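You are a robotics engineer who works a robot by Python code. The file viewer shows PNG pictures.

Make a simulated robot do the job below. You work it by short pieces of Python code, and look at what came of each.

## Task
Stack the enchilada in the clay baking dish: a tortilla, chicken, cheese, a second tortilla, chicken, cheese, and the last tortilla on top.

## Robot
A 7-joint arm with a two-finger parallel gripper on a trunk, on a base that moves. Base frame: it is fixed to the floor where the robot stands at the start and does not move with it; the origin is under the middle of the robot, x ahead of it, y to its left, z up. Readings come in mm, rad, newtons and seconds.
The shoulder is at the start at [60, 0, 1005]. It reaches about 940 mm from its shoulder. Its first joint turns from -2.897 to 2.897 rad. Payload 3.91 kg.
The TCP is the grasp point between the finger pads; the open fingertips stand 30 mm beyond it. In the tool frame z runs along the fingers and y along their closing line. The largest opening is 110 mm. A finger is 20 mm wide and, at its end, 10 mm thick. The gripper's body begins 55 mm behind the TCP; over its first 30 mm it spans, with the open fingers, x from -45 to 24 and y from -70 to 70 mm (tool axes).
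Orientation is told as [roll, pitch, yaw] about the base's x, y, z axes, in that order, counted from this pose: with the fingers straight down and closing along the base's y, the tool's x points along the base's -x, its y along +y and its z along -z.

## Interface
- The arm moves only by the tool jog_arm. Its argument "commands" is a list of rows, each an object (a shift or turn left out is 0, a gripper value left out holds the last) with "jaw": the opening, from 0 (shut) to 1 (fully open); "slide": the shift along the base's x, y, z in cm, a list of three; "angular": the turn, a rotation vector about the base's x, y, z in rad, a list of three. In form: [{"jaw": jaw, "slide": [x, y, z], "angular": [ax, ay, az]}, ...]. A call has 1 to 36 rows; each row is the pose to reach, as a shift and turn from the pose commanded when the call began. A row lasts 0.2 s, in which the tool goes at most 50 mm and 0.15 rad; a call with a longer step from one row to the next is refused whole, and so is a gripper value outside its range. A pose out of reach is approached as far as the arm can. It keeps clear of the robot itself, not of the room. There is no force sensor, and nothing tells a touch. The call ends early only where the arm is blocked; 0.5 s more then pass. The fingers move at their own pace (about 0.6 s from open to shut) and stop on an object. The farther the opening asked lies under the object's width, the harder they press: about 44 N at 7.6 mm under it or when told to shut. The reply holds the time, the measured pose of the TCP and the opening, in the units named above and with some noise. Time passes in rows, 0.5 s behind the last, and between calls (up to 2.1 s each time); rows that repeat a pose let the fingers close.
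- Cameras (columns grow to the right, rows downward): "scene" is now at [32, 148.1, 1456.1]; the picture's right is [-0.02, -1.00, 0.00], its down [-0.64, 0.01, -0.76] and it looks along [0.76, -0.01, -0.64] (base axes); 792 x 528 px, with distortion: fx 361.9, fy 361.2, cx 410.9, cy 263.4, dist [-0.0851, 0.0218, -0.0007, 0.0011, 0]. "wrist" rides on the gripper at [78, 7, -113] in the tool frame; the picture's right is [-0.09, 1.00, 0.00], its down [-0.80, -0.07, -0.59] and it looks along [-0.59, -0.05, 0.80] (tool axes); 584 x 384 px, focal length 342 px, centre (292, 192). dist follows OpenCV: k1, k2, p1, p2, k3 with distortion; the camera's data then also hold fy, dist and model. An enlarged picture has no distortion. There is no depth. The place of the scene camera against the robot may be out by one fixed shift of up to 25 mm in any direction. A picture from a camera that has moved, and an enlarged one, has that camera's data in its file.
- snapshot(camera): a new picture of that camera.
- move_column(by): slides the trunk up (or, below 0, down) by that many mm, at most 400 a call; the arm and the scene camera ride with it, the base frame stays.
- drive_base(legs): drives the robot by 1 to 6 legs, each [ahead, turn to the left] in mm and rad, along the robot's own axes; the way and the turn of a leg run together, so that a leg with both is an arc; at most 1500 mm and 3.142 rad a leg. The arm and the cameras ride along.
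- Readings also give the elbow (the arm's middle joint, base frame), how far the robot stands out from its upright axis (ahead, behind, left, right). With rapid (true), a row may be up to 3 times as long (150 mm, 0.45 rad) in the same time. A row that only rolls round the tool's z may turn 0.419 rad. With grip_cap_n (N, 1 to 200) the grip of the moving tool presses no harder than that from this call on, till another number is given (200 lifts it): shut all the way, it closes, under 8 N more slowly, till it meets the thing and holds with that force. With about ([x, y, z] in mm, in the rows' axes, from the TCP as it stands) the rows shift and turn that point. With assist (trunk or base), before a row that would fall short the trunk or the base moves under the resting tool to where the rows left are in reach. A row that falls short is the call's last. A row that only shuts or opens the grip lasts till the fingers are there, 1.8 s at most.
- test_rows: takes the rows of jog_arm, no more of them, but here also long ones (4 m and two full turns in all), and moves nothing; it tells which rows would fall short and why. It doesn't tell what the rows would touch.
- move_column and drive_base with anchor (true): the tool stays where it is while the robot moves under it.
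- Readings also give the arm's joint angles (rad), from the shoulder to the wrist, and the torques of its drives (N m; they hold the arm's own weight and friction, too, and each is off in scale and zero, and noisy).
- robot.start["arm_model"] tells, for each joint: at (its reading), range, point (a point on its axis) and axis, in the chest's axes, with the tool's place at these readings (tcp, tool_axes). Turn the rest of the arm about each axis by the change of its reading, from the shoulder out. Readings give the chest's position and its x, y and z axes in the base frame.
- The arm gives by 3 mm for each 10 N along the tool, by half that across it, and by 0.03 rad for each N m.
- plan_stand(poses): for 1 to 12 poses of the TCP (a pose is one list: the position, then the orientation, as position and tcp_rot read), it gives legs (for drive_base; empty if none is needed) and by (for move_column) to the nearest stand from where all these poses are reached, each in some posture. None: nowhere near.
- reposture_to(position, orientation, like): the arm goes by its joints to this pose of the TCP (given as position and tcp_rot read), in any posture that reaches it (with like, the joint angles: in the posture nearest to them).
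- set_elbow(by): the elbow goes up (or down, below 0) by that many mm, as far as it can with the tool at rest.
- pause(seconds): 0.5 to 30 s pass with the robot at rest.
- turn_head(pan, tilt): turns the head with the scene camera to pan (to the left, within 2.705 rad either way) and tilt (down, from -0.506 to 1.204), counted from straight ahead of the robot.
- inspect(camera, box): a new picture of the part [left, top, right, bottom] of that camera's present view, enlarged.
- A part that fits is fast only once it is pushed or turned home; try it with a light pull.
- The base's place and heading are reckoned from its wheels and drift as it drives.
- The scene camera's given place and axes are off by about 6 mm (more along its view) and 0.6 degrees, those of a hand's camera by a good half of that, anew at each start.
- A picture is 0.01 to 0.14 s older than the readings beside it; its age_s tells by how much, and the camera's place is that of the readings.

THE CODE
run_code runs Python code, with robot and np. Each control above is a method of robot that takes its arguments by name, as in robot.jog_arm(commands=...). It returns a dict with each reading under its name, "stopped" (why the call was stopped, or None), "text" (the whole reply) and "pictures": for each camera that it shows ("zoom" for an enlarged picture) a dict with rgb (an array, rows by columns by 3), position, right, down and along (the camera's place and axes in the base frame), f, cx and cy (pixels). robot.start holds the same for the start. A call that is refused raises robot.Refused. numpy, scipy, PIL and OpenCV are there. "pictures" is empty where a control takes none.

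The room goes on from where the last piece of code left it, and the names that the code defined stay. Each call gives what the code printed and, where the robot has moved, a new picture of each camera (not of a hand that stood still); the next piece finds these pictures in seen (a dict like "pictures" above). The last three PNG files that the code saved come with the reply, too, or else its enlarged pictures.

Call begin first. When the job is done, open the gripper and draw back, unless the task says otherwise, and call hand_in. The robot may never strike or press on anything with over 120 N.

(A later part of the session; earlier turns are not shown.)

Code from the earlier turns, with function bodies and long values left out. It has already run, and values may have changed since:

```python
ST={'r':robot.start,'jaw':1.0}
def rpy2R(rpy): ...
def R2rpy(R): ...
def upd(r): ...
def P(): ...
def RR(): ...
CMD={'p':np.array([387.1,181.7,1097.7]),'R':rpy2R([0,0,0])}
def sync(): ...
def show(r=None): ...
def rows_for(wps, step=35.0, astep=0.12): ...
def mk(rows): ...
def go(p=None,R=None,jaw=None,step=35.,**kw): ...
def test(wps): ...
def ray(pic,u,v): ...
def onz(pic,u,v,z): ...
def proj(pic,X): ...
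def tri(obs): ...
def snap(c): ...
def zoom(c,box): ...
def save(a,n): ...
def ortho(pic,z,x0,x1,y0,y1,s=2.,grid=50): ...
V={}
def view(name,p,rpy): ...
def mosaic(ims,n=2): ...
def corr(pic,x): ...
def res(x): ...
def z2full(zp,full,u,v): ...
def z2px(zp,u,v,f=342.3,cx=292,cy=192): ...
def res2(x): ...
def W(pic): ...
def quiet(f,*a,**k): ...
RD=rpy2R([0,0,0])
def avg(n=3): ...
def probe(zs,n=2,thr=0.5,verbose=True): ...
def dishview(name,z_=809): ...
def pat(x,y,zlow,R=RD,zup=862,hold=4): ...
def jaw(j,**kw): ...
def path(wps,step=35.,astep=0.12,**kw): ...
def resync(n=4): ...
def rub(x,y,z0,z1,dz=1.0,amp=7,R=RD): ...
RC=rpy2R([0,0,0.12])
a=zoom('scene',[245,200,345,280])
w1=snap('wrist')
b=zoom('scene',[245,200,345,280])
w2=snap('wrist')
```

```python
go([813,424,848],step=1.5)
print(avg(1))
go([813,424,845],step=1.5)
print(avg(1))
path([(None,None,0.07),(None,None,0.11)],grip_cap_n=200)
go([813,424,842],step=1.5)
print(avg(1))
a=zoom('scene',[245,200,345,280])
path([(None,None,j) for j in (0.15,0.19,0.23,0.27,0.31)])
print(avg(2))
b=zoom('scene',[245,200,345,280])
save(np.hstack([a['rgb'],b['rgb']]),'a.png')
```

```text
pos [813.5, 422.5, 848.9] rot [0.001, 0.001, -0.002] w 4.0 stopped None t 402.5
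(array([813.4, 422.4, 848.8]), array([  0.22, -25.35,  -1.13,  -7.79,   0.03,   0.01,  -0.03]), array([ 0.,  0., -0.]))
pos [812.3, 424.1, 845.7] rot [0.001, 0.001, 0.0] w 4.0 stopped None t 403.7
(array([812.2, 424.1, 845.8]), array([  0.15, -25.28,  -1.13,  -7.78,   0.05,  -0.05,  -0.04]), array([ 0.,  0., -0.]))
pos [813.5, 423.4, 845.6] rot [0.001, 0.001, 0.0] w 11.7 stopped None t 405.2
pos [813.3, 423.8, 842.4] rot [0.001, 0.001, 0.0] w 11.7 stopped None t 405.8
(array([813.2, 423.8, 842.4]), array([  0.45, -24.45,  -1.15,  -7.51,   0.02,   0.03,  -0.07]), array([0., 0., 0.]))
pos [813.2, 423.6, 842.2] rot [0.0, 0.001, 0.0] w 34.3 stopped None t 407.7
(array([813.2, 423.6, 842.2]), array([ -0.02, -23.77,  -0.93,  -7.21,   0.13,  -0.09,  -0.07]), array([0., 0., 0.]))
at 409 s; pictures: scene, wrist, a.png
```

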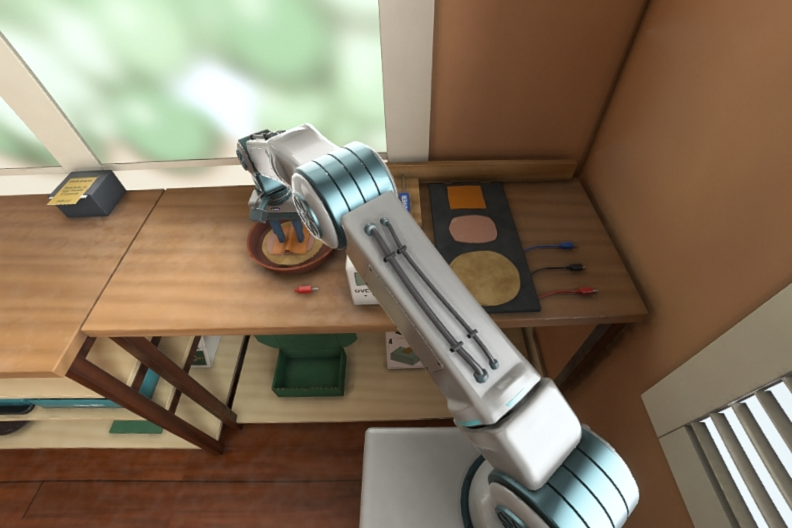

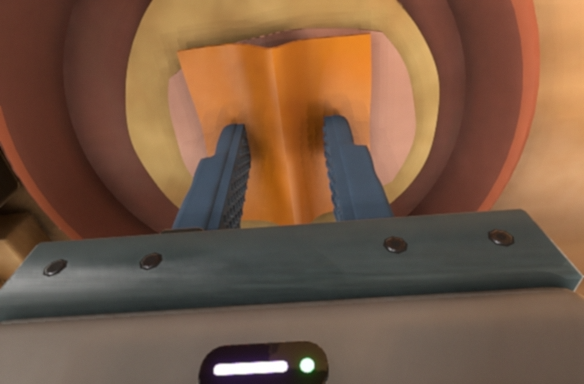

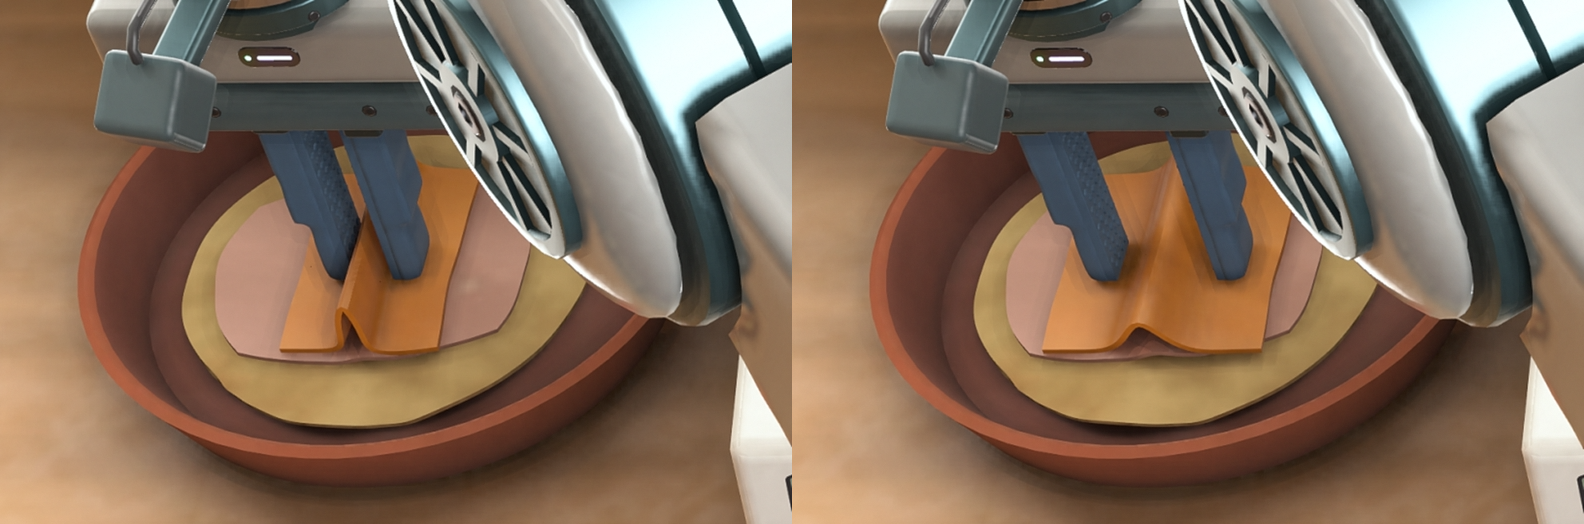

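```python
go([813,424,841.2])
path([(None,None,j) for j in (0.35,0.39,0.43,0.47)])
print(avg(2))
a=zoom('scene',[245,200,345,280])
robot.pause(seconds=10)
path([([813,424,853],RD,None,3),([813,424,878],RD,None,10),([745,414,1010],RD,0.9)])
b=zoom('scene',[245,200,345,280])
dishview('d3',813)
save(np.hstack([a['rgb'],b['rgb']]),'a.png')
```

```text
pos [813.2, 423.6, 842.2] rot [0.0, 0.001, 0.0] w 34.3 stopped None t 409.0
pos [813.2, 424.0, 842.2] rot [0.0, 0.0, 0.0] w 51.3 stopped None t 410.2
(array([813.2, 424. , 842.2]), array([  0.2 , -23.54,  -1.06,  -7.01,   0.04,  -0.01,  -0.06]), array([0., 0., 0.]))
pos [745.3, 413.8, 1009.7] rot [0.001, 0.0, -0.002] w 98.7 stopped None t 424.1
at 424 s; pictures: scene, wrist, dish.png, a.png
```

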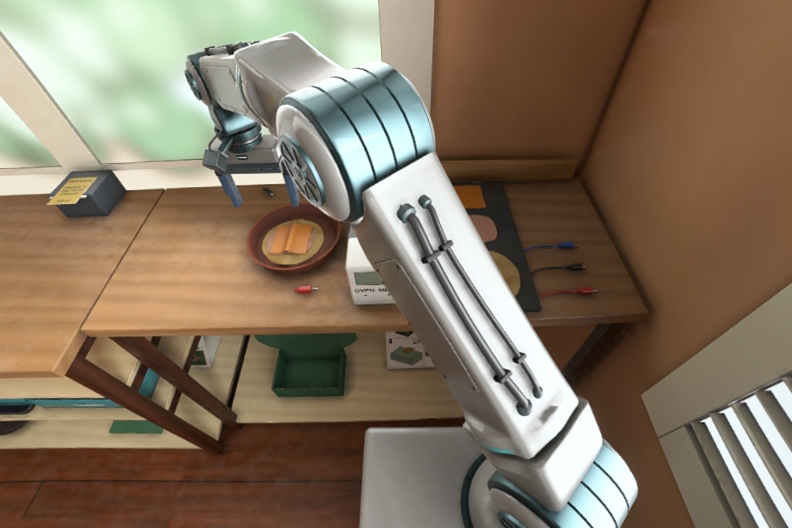

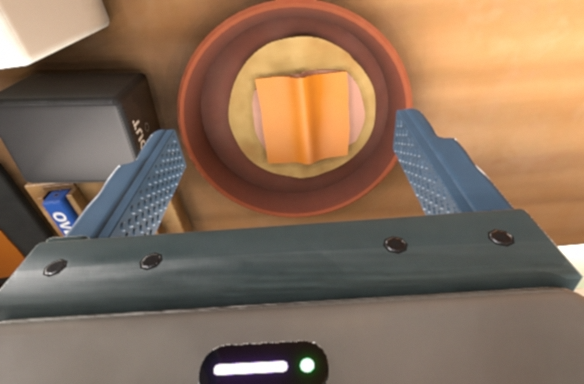

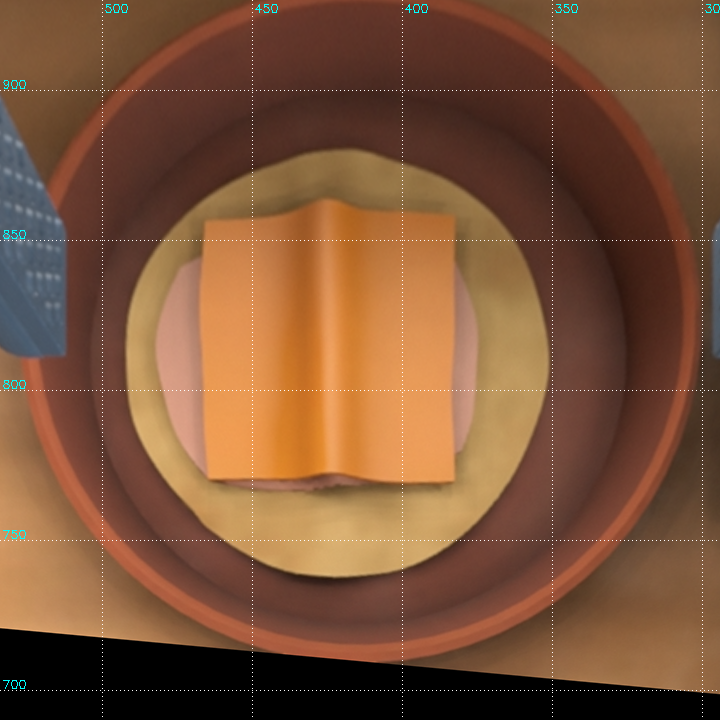

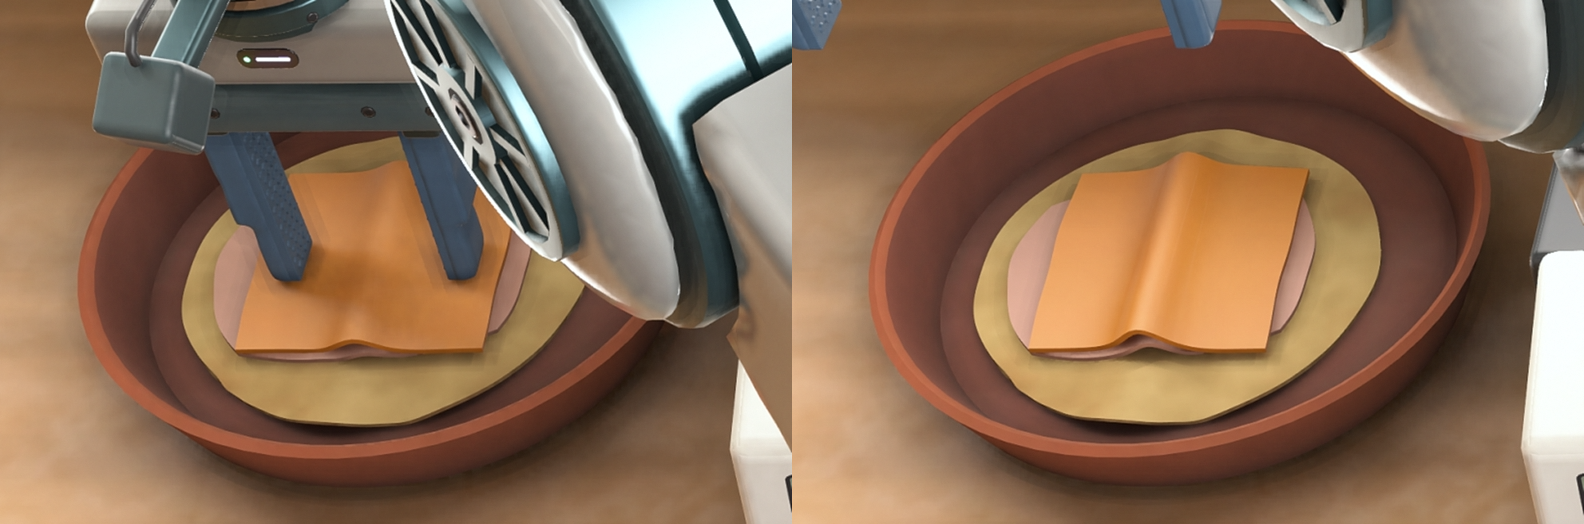

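```python
jaw(0.02,grip_cap_n=200)
go([813,424,880],RD)
pat(783,424,841.5,zup=865)
pat(843,424,841.5,zup=865)
pat(813,424,841.5,zup=865)
path([([813,424,885],RD,None),([745,414,1010],RD,0.9)])
b=zoom('scene',[245,200,345,280])
dishview('d3b',813)
save(b['rgb'],'a.png')
```

```text
jaw 2.9
pos [811.7, 424.1, 881.0] rot [0.0, 0.003, 0.0] w 2.9 stopped None t 426.5
pos [782.7, 423.5, 843.3] rot [-0.002, 0.0, 0.0] w 2.0 stopped None t 428.9
[  0.29 -22.9   -1.38  -6.79   0.02   0.04  -0.08]
pos [783.1, 423.2, 865.7] rot [-0.002, 0.0, 0.0] w 2.0 stopped None t 430.6
pos [843.9, 425.2, 842.5] rot [-0.002, 0.0, 0.0] w 2.0 stopped None t 433.3
[  0.13 -24.9   -1.03  -7.48   0.07   0.01  -0.04]
pos [843.6, 422.7, 864.6] rot [-0.002, 0.0, 0.0] w 2.0 stopped None t 435.0
pos [812.5, 425.3, 843.9] rot [-0.002, 0.0, 0.0] w 2.0 stopped None t 437.5
[  0.46 -23.77  -1.32  -7.14   0.03  -0.01  -0.08]
pos [811.4, 423.9, 865.7] rot [-0.002, 0.0, 0.0] w 2.0 stopped None t 439.3
pos [742.4, 414.5, 1011.3] rot [-0.002, 0.0, -0.002] w 99.1 stopped None t 441.5
at 442 s; pictures: scene, wrist, dish.png, a.png
```

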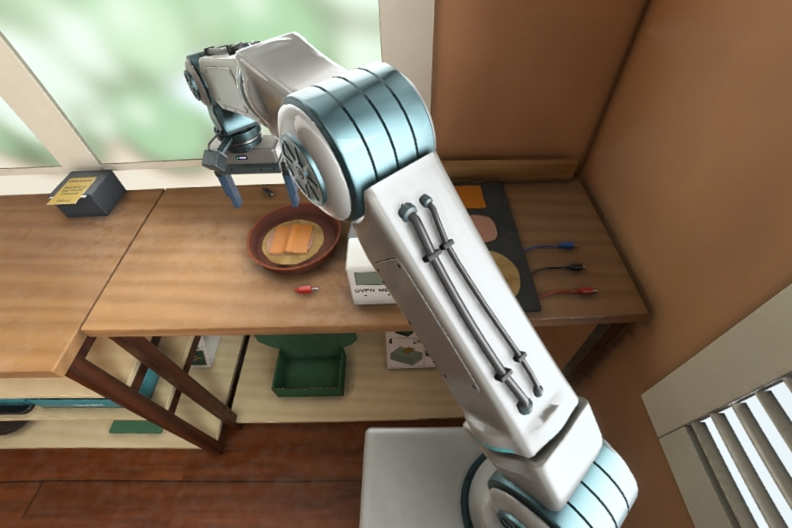

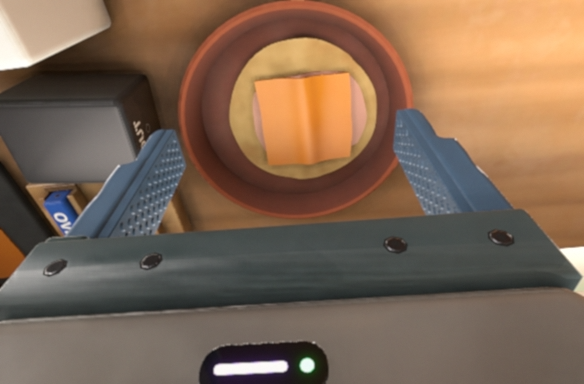

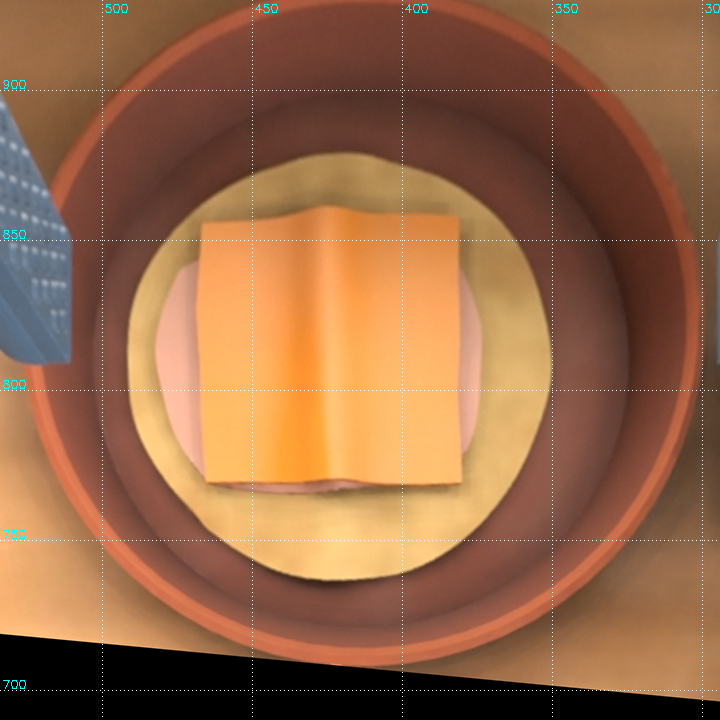

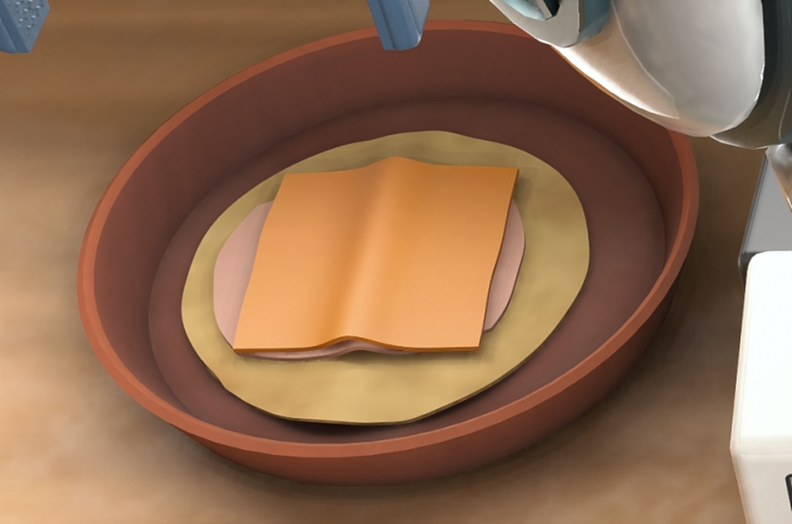

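```python
path([([745,414,1040],RD,None),([650,-10,1030],RD,None),([645,-10,980],RD,None)])
robot.pause(seconds=0.5)
pic=snap('wrist');V['t2']=pic
o=ortho(W(pic),816,590,830,-130,110,3);save(o,'o.png')
jaw(0.48)
path([([698,-12,880],RD,None),([698,-12,856],RD,None,8)])
L=probe(np.arange(851,841,-1.),thr=0.4)
```

```text
pos [644.5, -11.1, 979.8] rot [-0.002, 0.0, -0.002] w 99.1 stopped None t 445.8
jaw 52.7
pos [698.0, -12.3, 856.3] rot [-0.002, 0.0, -0.002] w 52.7 stopped None t 448.9
851.0 [ 0.05 -0.5   0.45] [  0.15 -14.96  -2.    -5.38   0.01   0.01  -0.06] [-2.  0. -2.]
850.0 [ 0.7  -0.9   0.05] [  0.21 -15.    -2.04  -5.36   0.02   0.01  -0.05] [-2.  0. -2.]
849.0 [0.75 0.9  0.8 ] [  0.33 -14.96  -1.9   -5.38   0.02   0.04  -0.07] [-2.  0. -2.]
848.0 [0.8 0.9 1.8] [  0.19 -14.85  -1.84  -5.48   0.03   0.01  -0.08] [-2.  0. -2.]
847.0 [ 0.8 -0.1  0.3] [  0.32 -15.    -1.88  -5.38   0.01   0.02  -0.06] [-2.  0. -2.]
846.0 [-0.8   1.3   0.35] [  0.23 -14.95  -1.96  -5.34   0.01   0.02  -0.07] [-2.  0. -2.]
845.0 [-0.2  0.6  1.4] [  0.28 -14.86  -1.92  -5.12   0.01   0.03  -0.07] [-2.  0. -2.]
844.0 [-0.2  0.5  2.2] [  0.07 -13.92  -1.75  -4.73   0.04   0.01  -0.06] [-2.  0. -2.]
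at 461 s; pictures: scene, wrist, o.png
```

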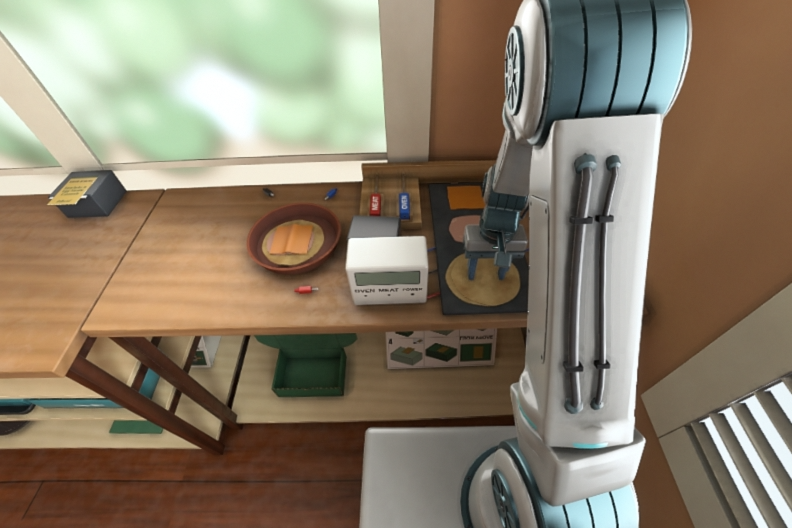

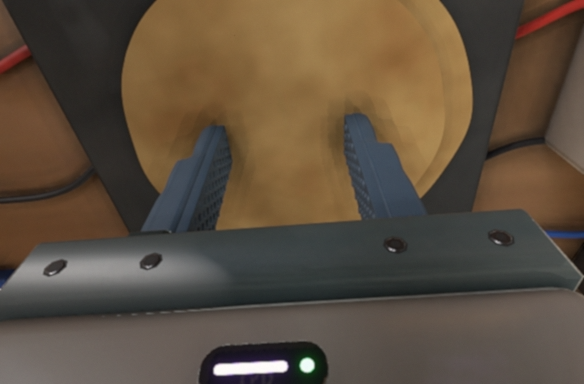

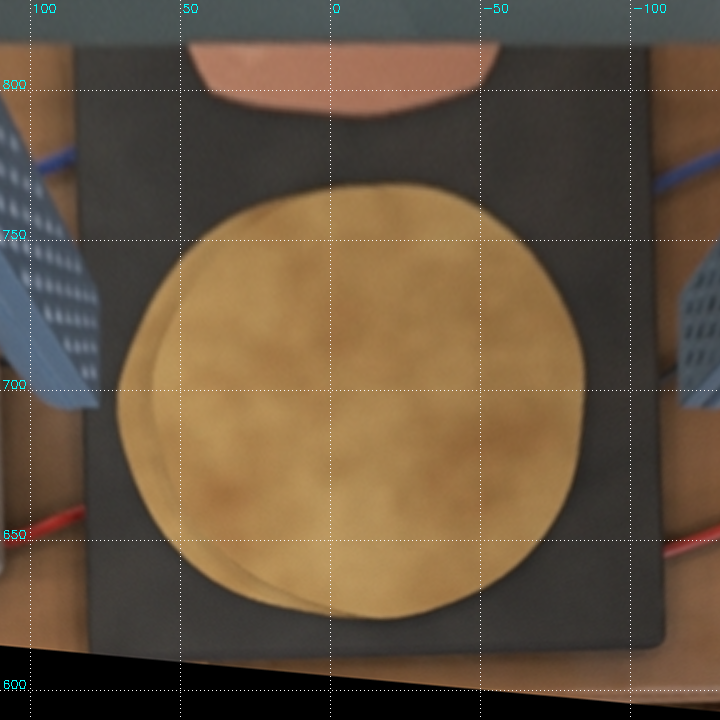

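```python
go([698,-12,843.7])
path([(None,None,j) for j in (0.44,0.40,0.36,0.32)])
print(avg(2))
z=zoom('scene',[430,235,550,325])
```

```text
pos [697.8, -11.5, 846.1] rot [-0.002, 0.0, -0.002] w 52.7 stopped None t 461.0
pos [697.9, -11.2, 846.1] rot [0.0, -0.001, 0.0] w 34.6 stopped None t 462.8
(array([697.9, -11.2, 846.1]), array([  0.23, -13.76,  -1.73,  -4.58,   0.03,  -0.03,  -0.07]), array([ 0., -0.,  0.]))
at 464 s; pictures: scene, wrist, 588_zoom.png
```

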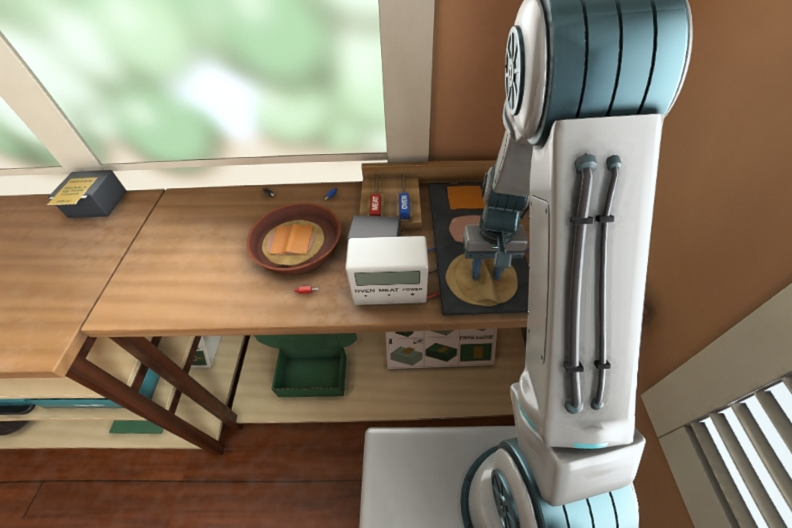

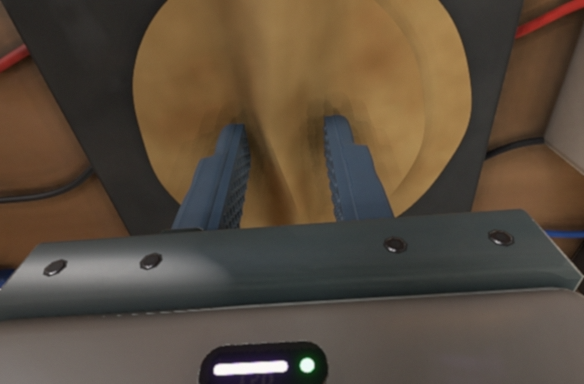

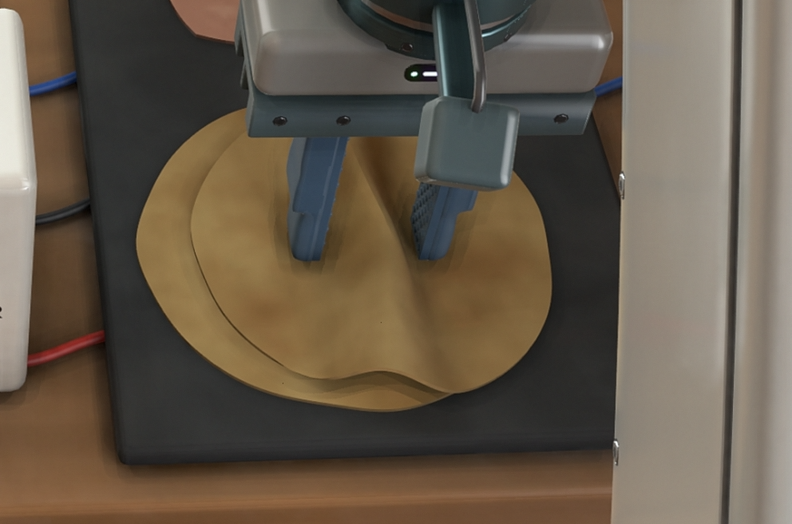

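```python
path([(None,None,j) for j in (0.27,0.22,0.17,0.12)],grip_cap_n=10)
path([(None,None,j) for j in (0.07,0.018,0.018,0.018,0.018)])
print(avg(1),ST['r']['gripper_width'])
go([698,-12,875],step=5)
a=zoom('scene',[430,225,550,325])
go([698,-12,930],step=10)
b=zoom('scene',[430,205,570,325])
```

```text
pos [698.2, -12.0, 846.1] rot [-0.002, 0.003, 0.003] w 11.8 stopped None t 465.8
pos [698.4, -11.8, 846.1] rot [0.002, -0.001, 0.004] w 3.8 stopped None t 467.4
(array([698.4, -11.8, 846.1]), array([  0.44, -13.61,  -1.85,  -4.7 ,  -0.02,   0.  ,  -0.06]), array([ 0., -0.,  0.])) 3.8
pos [697.6, -11.9, 876.5] rot [0.002, 0.001, 0.002] w 3.4 stopped None t 469.9
pos [697.7, -12.5, 930.1] rot [0.002, 0.001, 0.002] w 3.4 stopped None t 471.7
at 472 s; pictures: scene, wrist, 594_zoom.png, 596_zoom.png
```

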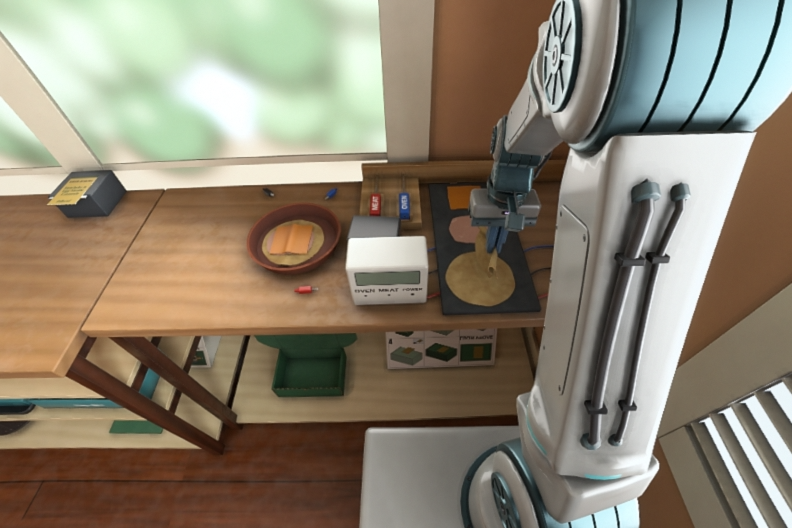

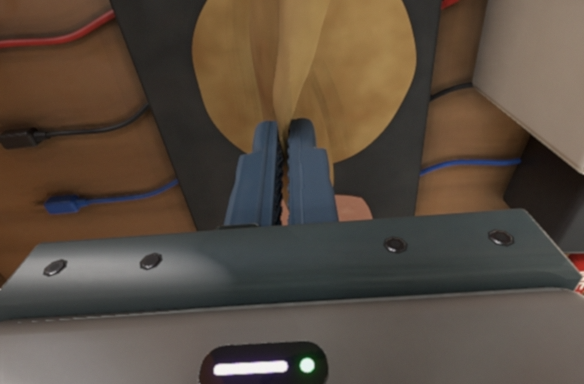

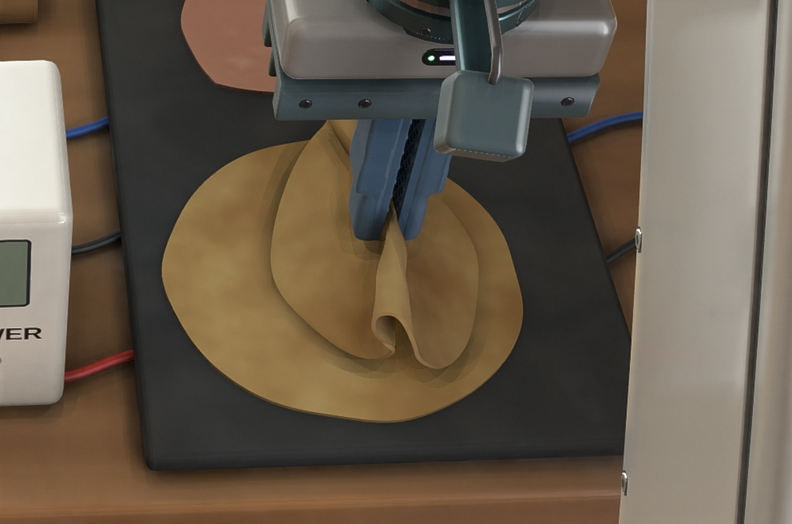

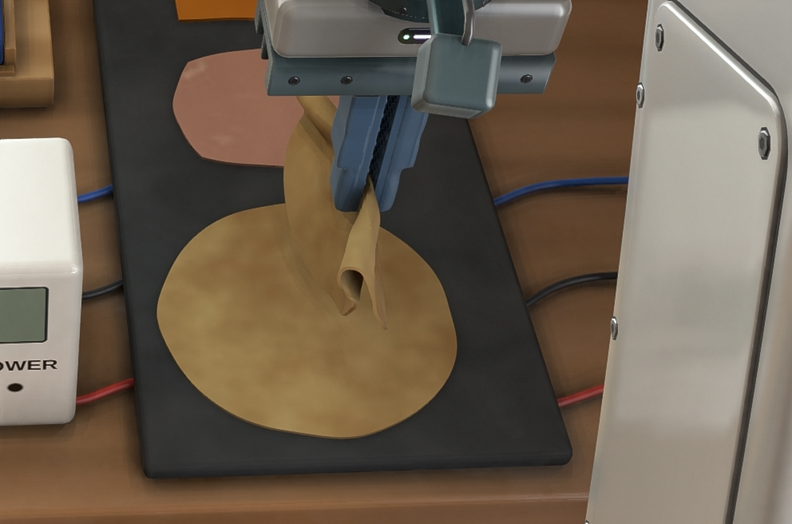

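```python
path([([700,-10,1050],RD,None,18),([811,419,1050],RD,None),([811,419,905],RD,None)],step=22)
a=zoom('scene',[245,190,345,280]); w1=snap('wrist')
go([811,419,894],step=4)
rub(811,419,892,880,dz=1.5,amp=5)
b=zoom('scene',[245,190,345,280]); w2=snap('wrist')
save(np.hstack([a['rgb'],b['rgb']]),'a.png');save(np.hstack([w1['rgb'],w2['rgb']]),'b.png')
```

```text
pos [809.2, 420.0, 904.3] rot [0.002, 0.001, 0.002] w 3.4 stopped None t 480.8
pos [811.2, 418.9, 894.7] rot [0.002, 0.001, 0.002] w 3.4 stopped None t 482.0
pos [809.6, 418.6, 879.9] rot [0.002, 0.001, 0.002] w 3.4 stopped None t 487.9
at 488 s; pictures: scene, wrist, a.png, b.png
```

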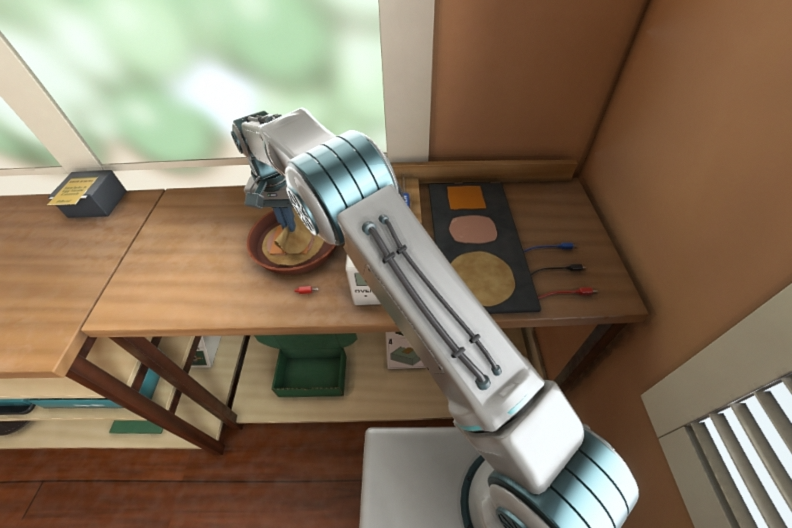

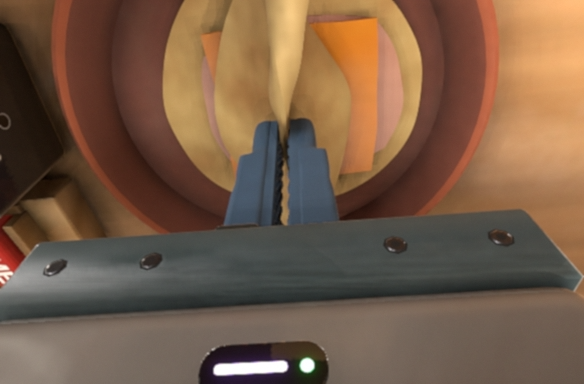

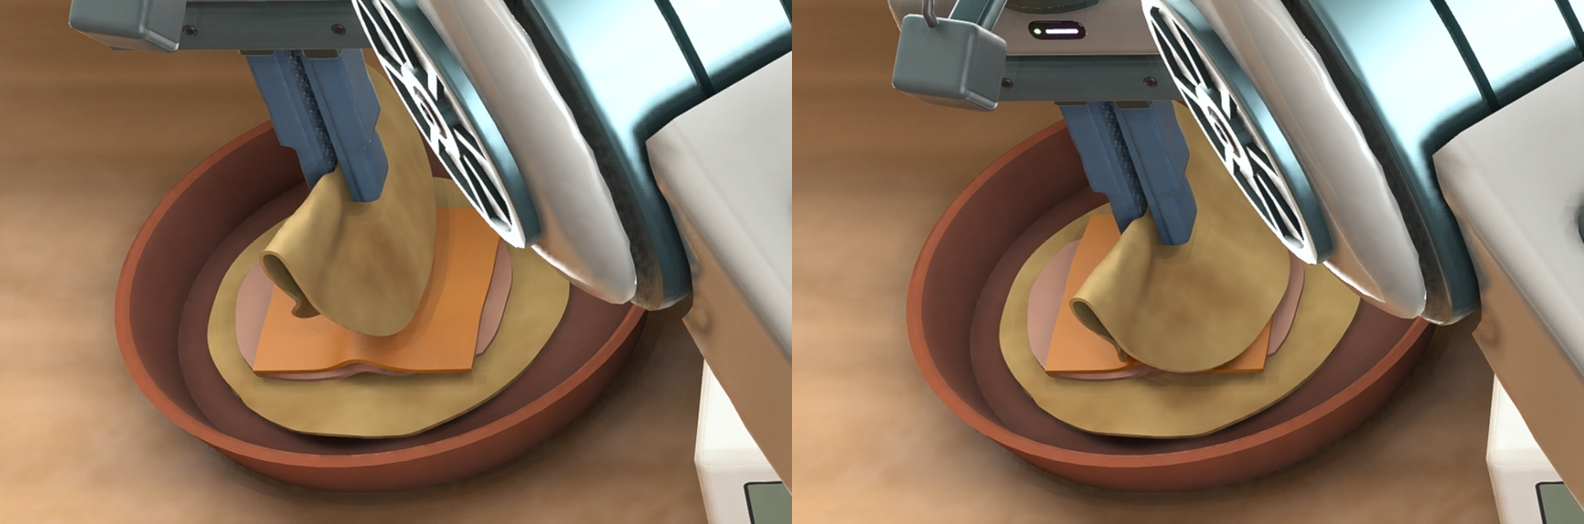

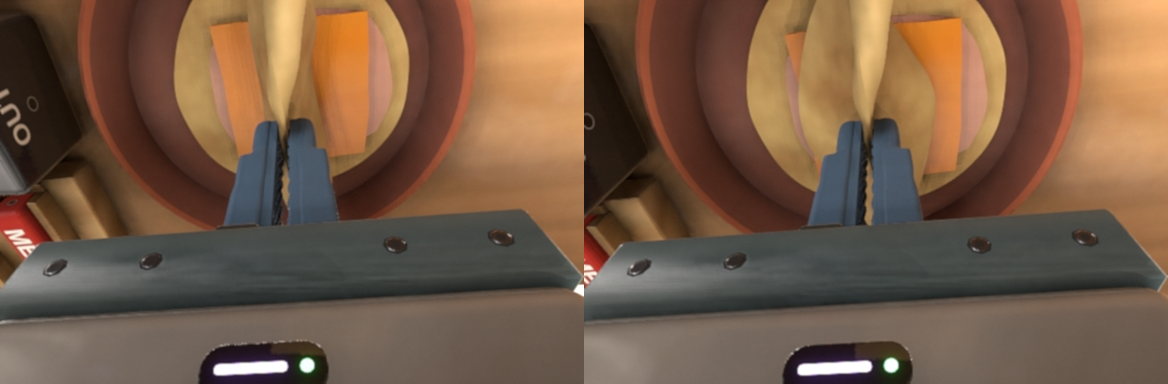

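```python
rub(811,419,878,864,dz=2,amp=4)
a=zoom('scene',[245,190,345,280]); w1=snap('wrist')
go([811,419,851],step=2)
print(avg(1))
b=zoom('scene',[245,190,345,280]); w2=snap('wrist')
save(np.hstack([a['rgb'],b['rgb']]),'a.png');save(np.hstack([w1['rgb'],w2['rgb']]),'b.png')
```

```text
pos [812.7, 419.1, 863.9] rot [0.002, 0.001, 0.002] w 3.4 stopped None t 493.2
pos [811.3, 418.7, 851.9] rot [0.002, 0.001, 0.002] w 3.4 stopped None t 494.9
(array([811.4, 418.9, 851.5]), array([  0.17, -25.17,  -1.64,  -7.92,   0.01,   0.01,  -0.08]), array([0., 0., 0.]))
at 495 s; pictures: scene, wrist, a.png, b.png
```

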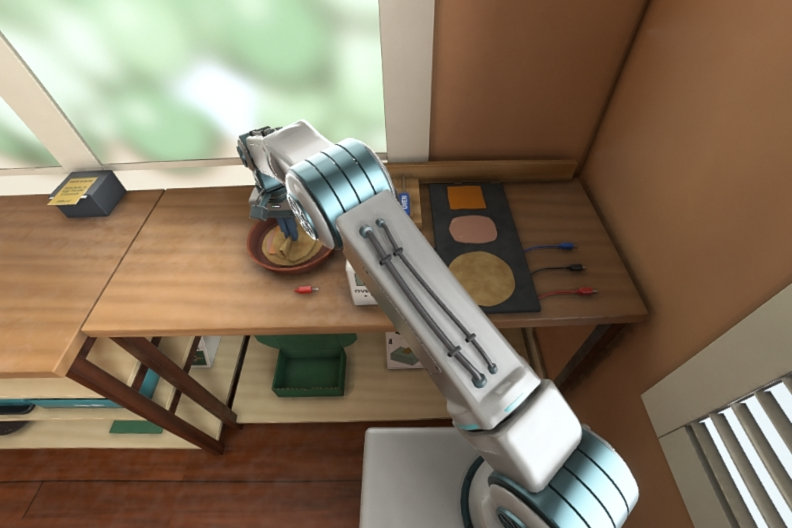

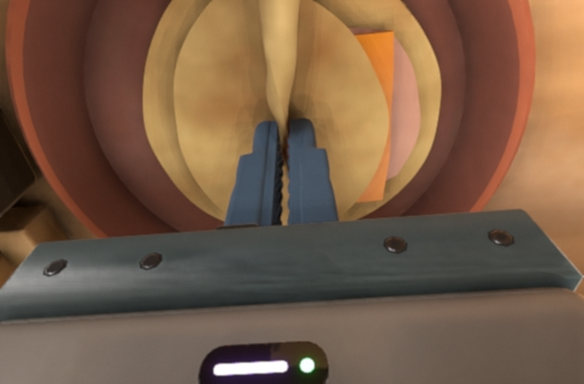

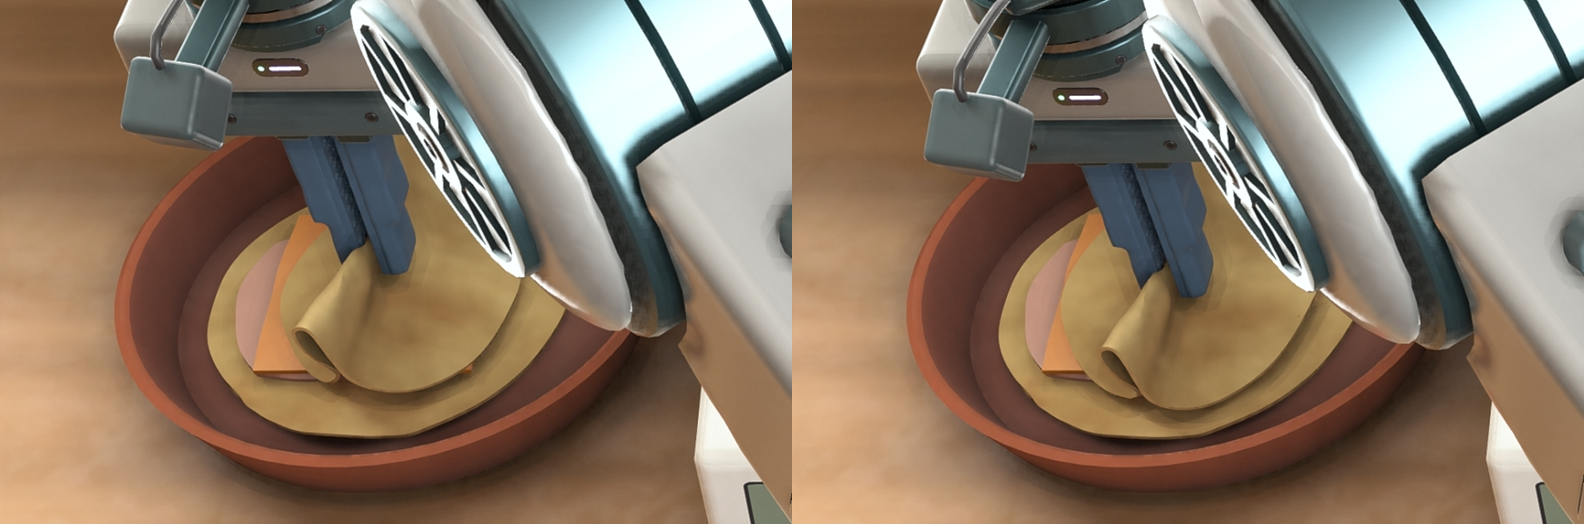

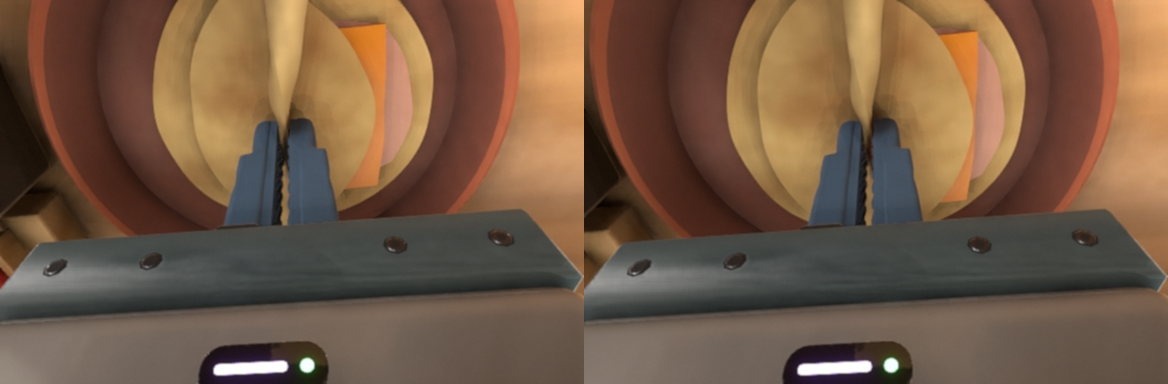

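```python
path([([811,422,851],RD,None,2),([811,422,847],RD,None,1.5)])
print(avg(1))
path([(None,None,0.07),(None,None,0.11)],grip_cap_n=200)
go([811,422,843],step=1.5)
print(avg(1))
path([(None,None,j) for j in (0.15,0.19,0.23,0.27,0.31,0.35,0.39)])
print(avg(2))
b=zoom('scene',[245,190,345,280])
```

```text
pos [811.6, 422.5, 847.8] rot [0.002, 0.001, 0.002] w 3.4 stopped None t 496.7
(array([811.5, 422.6, 847.7]), array([  0.17, -24.98,  -1.43,  -7.8 ,   0.06,  -0.02,  -0.06]), array([0., 0., 0.]))
pos [812.1, 422.6, 847.1] rot [0.0, 0.001, 0.002] w 12.2 stopped None t 502.8
pos [811.3, 422.4, 845.6] rot [0.002, 0.001, 0.002] w 12.2 stopped None t 503.5
(array([811.3, 422.2, 845.5]), array([  0.31, -23.73,  -1.58,  -7.19,  -0.01,  -0.03,  -0.07]), array([0., 0., 0.]))
pos [811.1, 422.5, 845.5] rot [-0.006, -0.004, 0.002] w 42.1 stopped None t 505.8
(array([811.1, 422.4, 845.5]), array([ -0.14, -23.47,  -1.23,  -6.8 ,   0.1 ,   0.15,  -0.06]), array([-0.01, -0.  ,  0.  ]))
at 507 s; pictures: scene, wrist, 622_zoom.png
```

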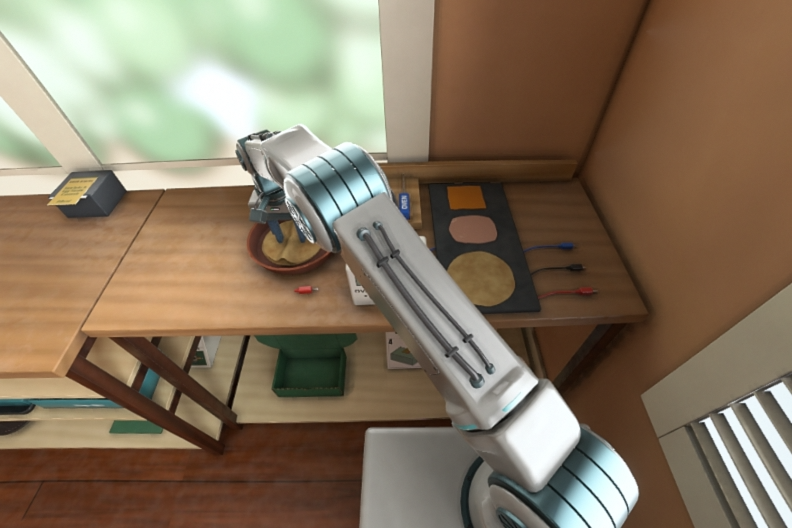

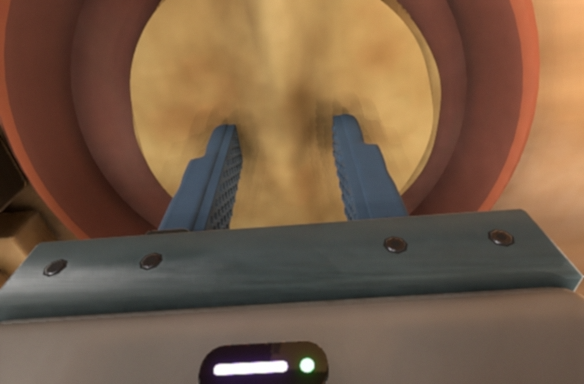

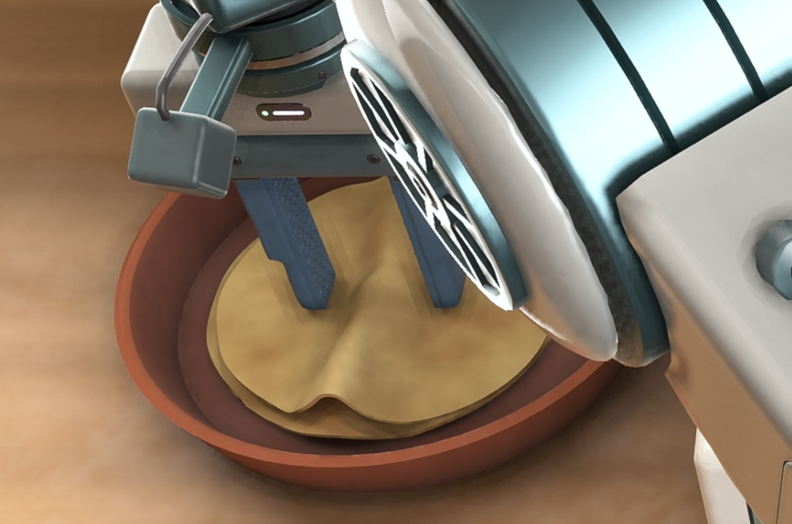

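```python
path([(None,None,j) for j in (0.43,0.47,0.51)])
print(avg(2))
a=zoom('scene',[245,190,345,280])
robot.pause(seconds=10)
path([([811,422,856],RD,None,3),([811,422,882],RD,None,10),([745,414,1010],RD,0.9)])
b=zoom('scene',[245,190,345,280])
dishview('d4',813)
save(np.hstack([a['rgb'],b['rgb']]),'a.png')
print(ST['r']['text'])
```

```text
pos [811.4, 422.1, 845.5] rot [-0.006, 0.001, 0.0] w 56.2 stopped None t 507.6
(array([811.4, 422.1, 845.4]), array([ -0.07, -23.68,  -1.36,  -7.2 ,   0.08,  -0.1 ,  -0.05]), array([-0.01,  0.  ,  0.  ]))
pos [745.5, 413.8, 1009.9] rot [-0.002, 0.0, 0.001] w 99.2 stopped None t 521.9
clock: 521.9
position: [745.5, 413.8, 1009.9]
tcp_rot: [-0.002, 0.0, 0.001]
gripper_width: 99.2
joint angles: [-0.81, 0.714, -0.154, 1.119, 0.103, 1.316, 0.665]
joint torques: [0.09, -22.06, -1.49, -8.16, -0.02, -0.09, -0.12]
elbow: [473.8, 194.3, 1267.9]
joints allow a turn about the tool's z of: [2.618, -4.014]
trunk travel left (down, up): [-450.0, 160.0]
robot x, y, heading: [218.1, -0.8, -0.003]
stands out: [581.0, 250.0, 480.0, 258.0]
chest position: [216.8, 1.4, 1004.7]
chest axes: [[1.0, -0.0023, -0.0002], [0.0023, 1.0, -0.0003], [0.0002, 0.0003, 1.0]]
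head pan, tilt: [0.002, 0.88]
at 522 s; pictures: scene, wrist, dish.png, a.png
```

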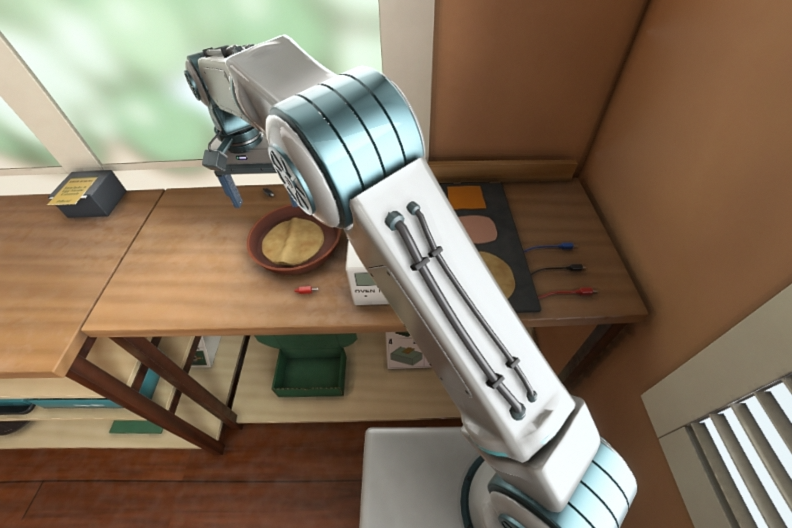

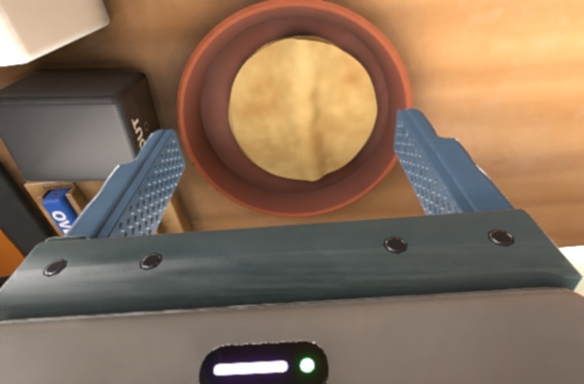

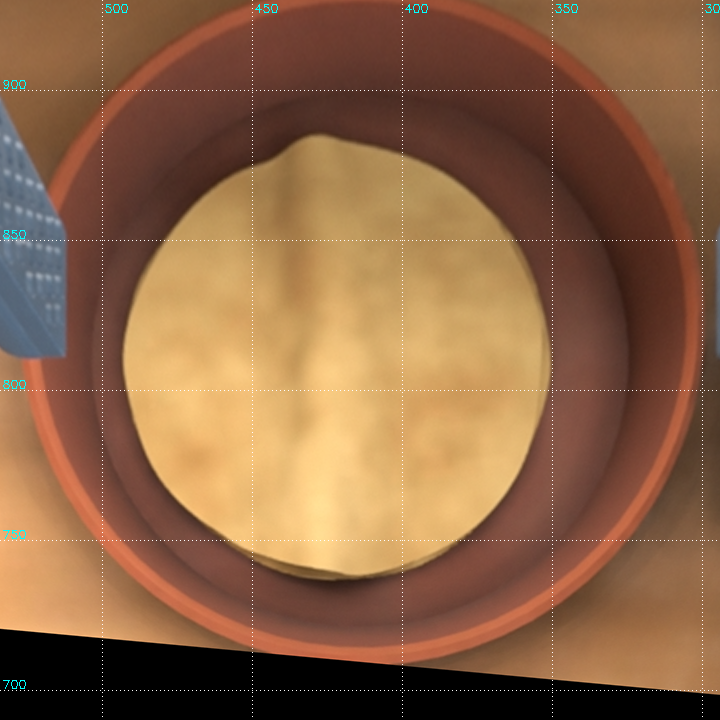

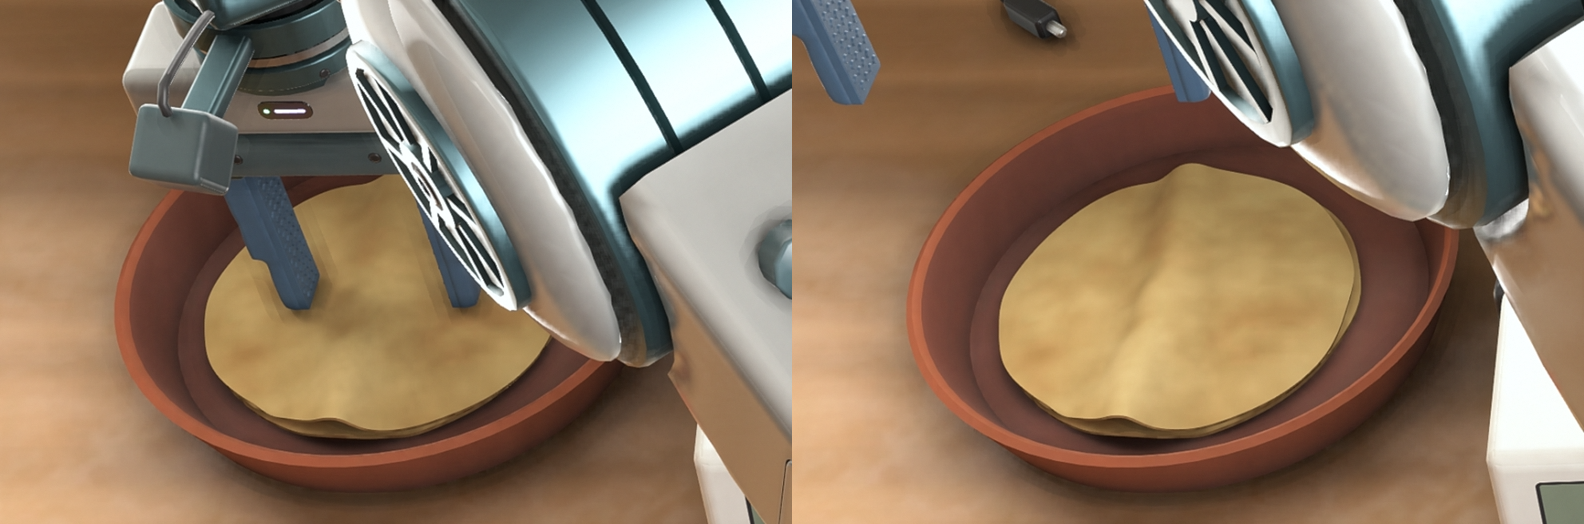

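```python
jaw(0.02)
go([811,426,885],RD)
pat(768,426,843.3,zup=868)
pat(853,429,843.3,zup=868)
pat(811,426,843.5,zup=868)
path([([811,426,890],RD,None),([745,414,1030],RD,0.9)])
b=zoom('scene',[245,190,345,280]);save(b['rgb'],'a.png')
r=upd(robot.reposture_to(position=[745,414,1030],orientation=[0,0,0],like=[-0.55,0.71,0.2,1.1,-0.13,1.3,0.75]))
print(r['text'])
CMD['p']=np.array([745,414,1030.]);CMD['R']=RD.copy()
path([([790,-10,1040],RD,None),([800,-10,980],RD,None)])
robot.pause(seconds=0.5)
pic=snap('wrist');V['ch2']=pic
save(ortho(W(pic),814,740,1000,-130,110,3),'o.png')
```

```text
jaw 2.8
pos [810.5, 426.5, 885.3] rot [-0.002, 0.0, 0.003] w 2.8 stopped None t 524.1
pos [768.3, 426.8, 844.5] rot [-0.001, -0.001, 0.001] w 2.8 stopped None t 526.7
[  0.75 -22.29  -2.04  -6.56  -0.09   0.13  -0.04]
pos [768.2, 425.6, 868.1] rot [-0.002, 0.0, 0.001] w 2.8 stopped None t 528.5
pos [853.7, 429.5, 844.8] rot [-0.002, 0.0, 0.001] w 2.8 stopped None t 531.4
[  0.2  -25.67  -1.39  -7.61   0.06  -0.03  -0.05]
pos [853.4, 430.7, 868.5] rot [-0.002, 0.0, 0.001] w 2.8 stopped None t 533.2
pos [811.4, 425.7, 845.0] rot [-0.002, 0.0, 0.001] w 2.8 stopped None t 535.8
[  0.   -24.    -1.52  -7.3    0.11  -0.07  -0.08]
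pos [810.5, 425.9, 869.2] rot [-0.002, -0.001, 0.001] w 2.8 stopped None t 537.5
pos [744.6, 412.8, 1029.9] rot [-0.001, -0.002, 0.003] w 98.5 stopped None t 539.1
clock: 540.3
position: [745.1, 412.8, 1030.1]
tcp_rot: [-0.002, -0.002, 0.001]
gripper_width: 98.5
joint angles: [-0.625, 0.705, 0.195, 1.079, -0.131, 1.367, 0.799]
joint torques: [-0.42, -21.27, 0.07, -8.54, 0.13, 0.02, -0.09]
elbow: [496.0, 168.8, 1270.3]
trunk travel left (down, up): [-450.0, 160.0]
robot x, y, heading: [218.1, -0.8, -0.003]
stands out: [581.0, 250.0, 479.0, 258.0]
chest position: [218.4, -0.1, 1005.0]
chest axes: [[1.0, -0.0023, -0.0003], [0.0023, 1.0, -0.0003], [0.0003, 0.0003, 1.0]]
head pan, tilt: [0.0, 0.88]
pos [800.3, -9.4, 979.9] rot [-0.001, -0.002, 0.001] w 98.5 stopped None t 543.8
at 544 s; pictures: scene, wrist, a.png, o.png
```

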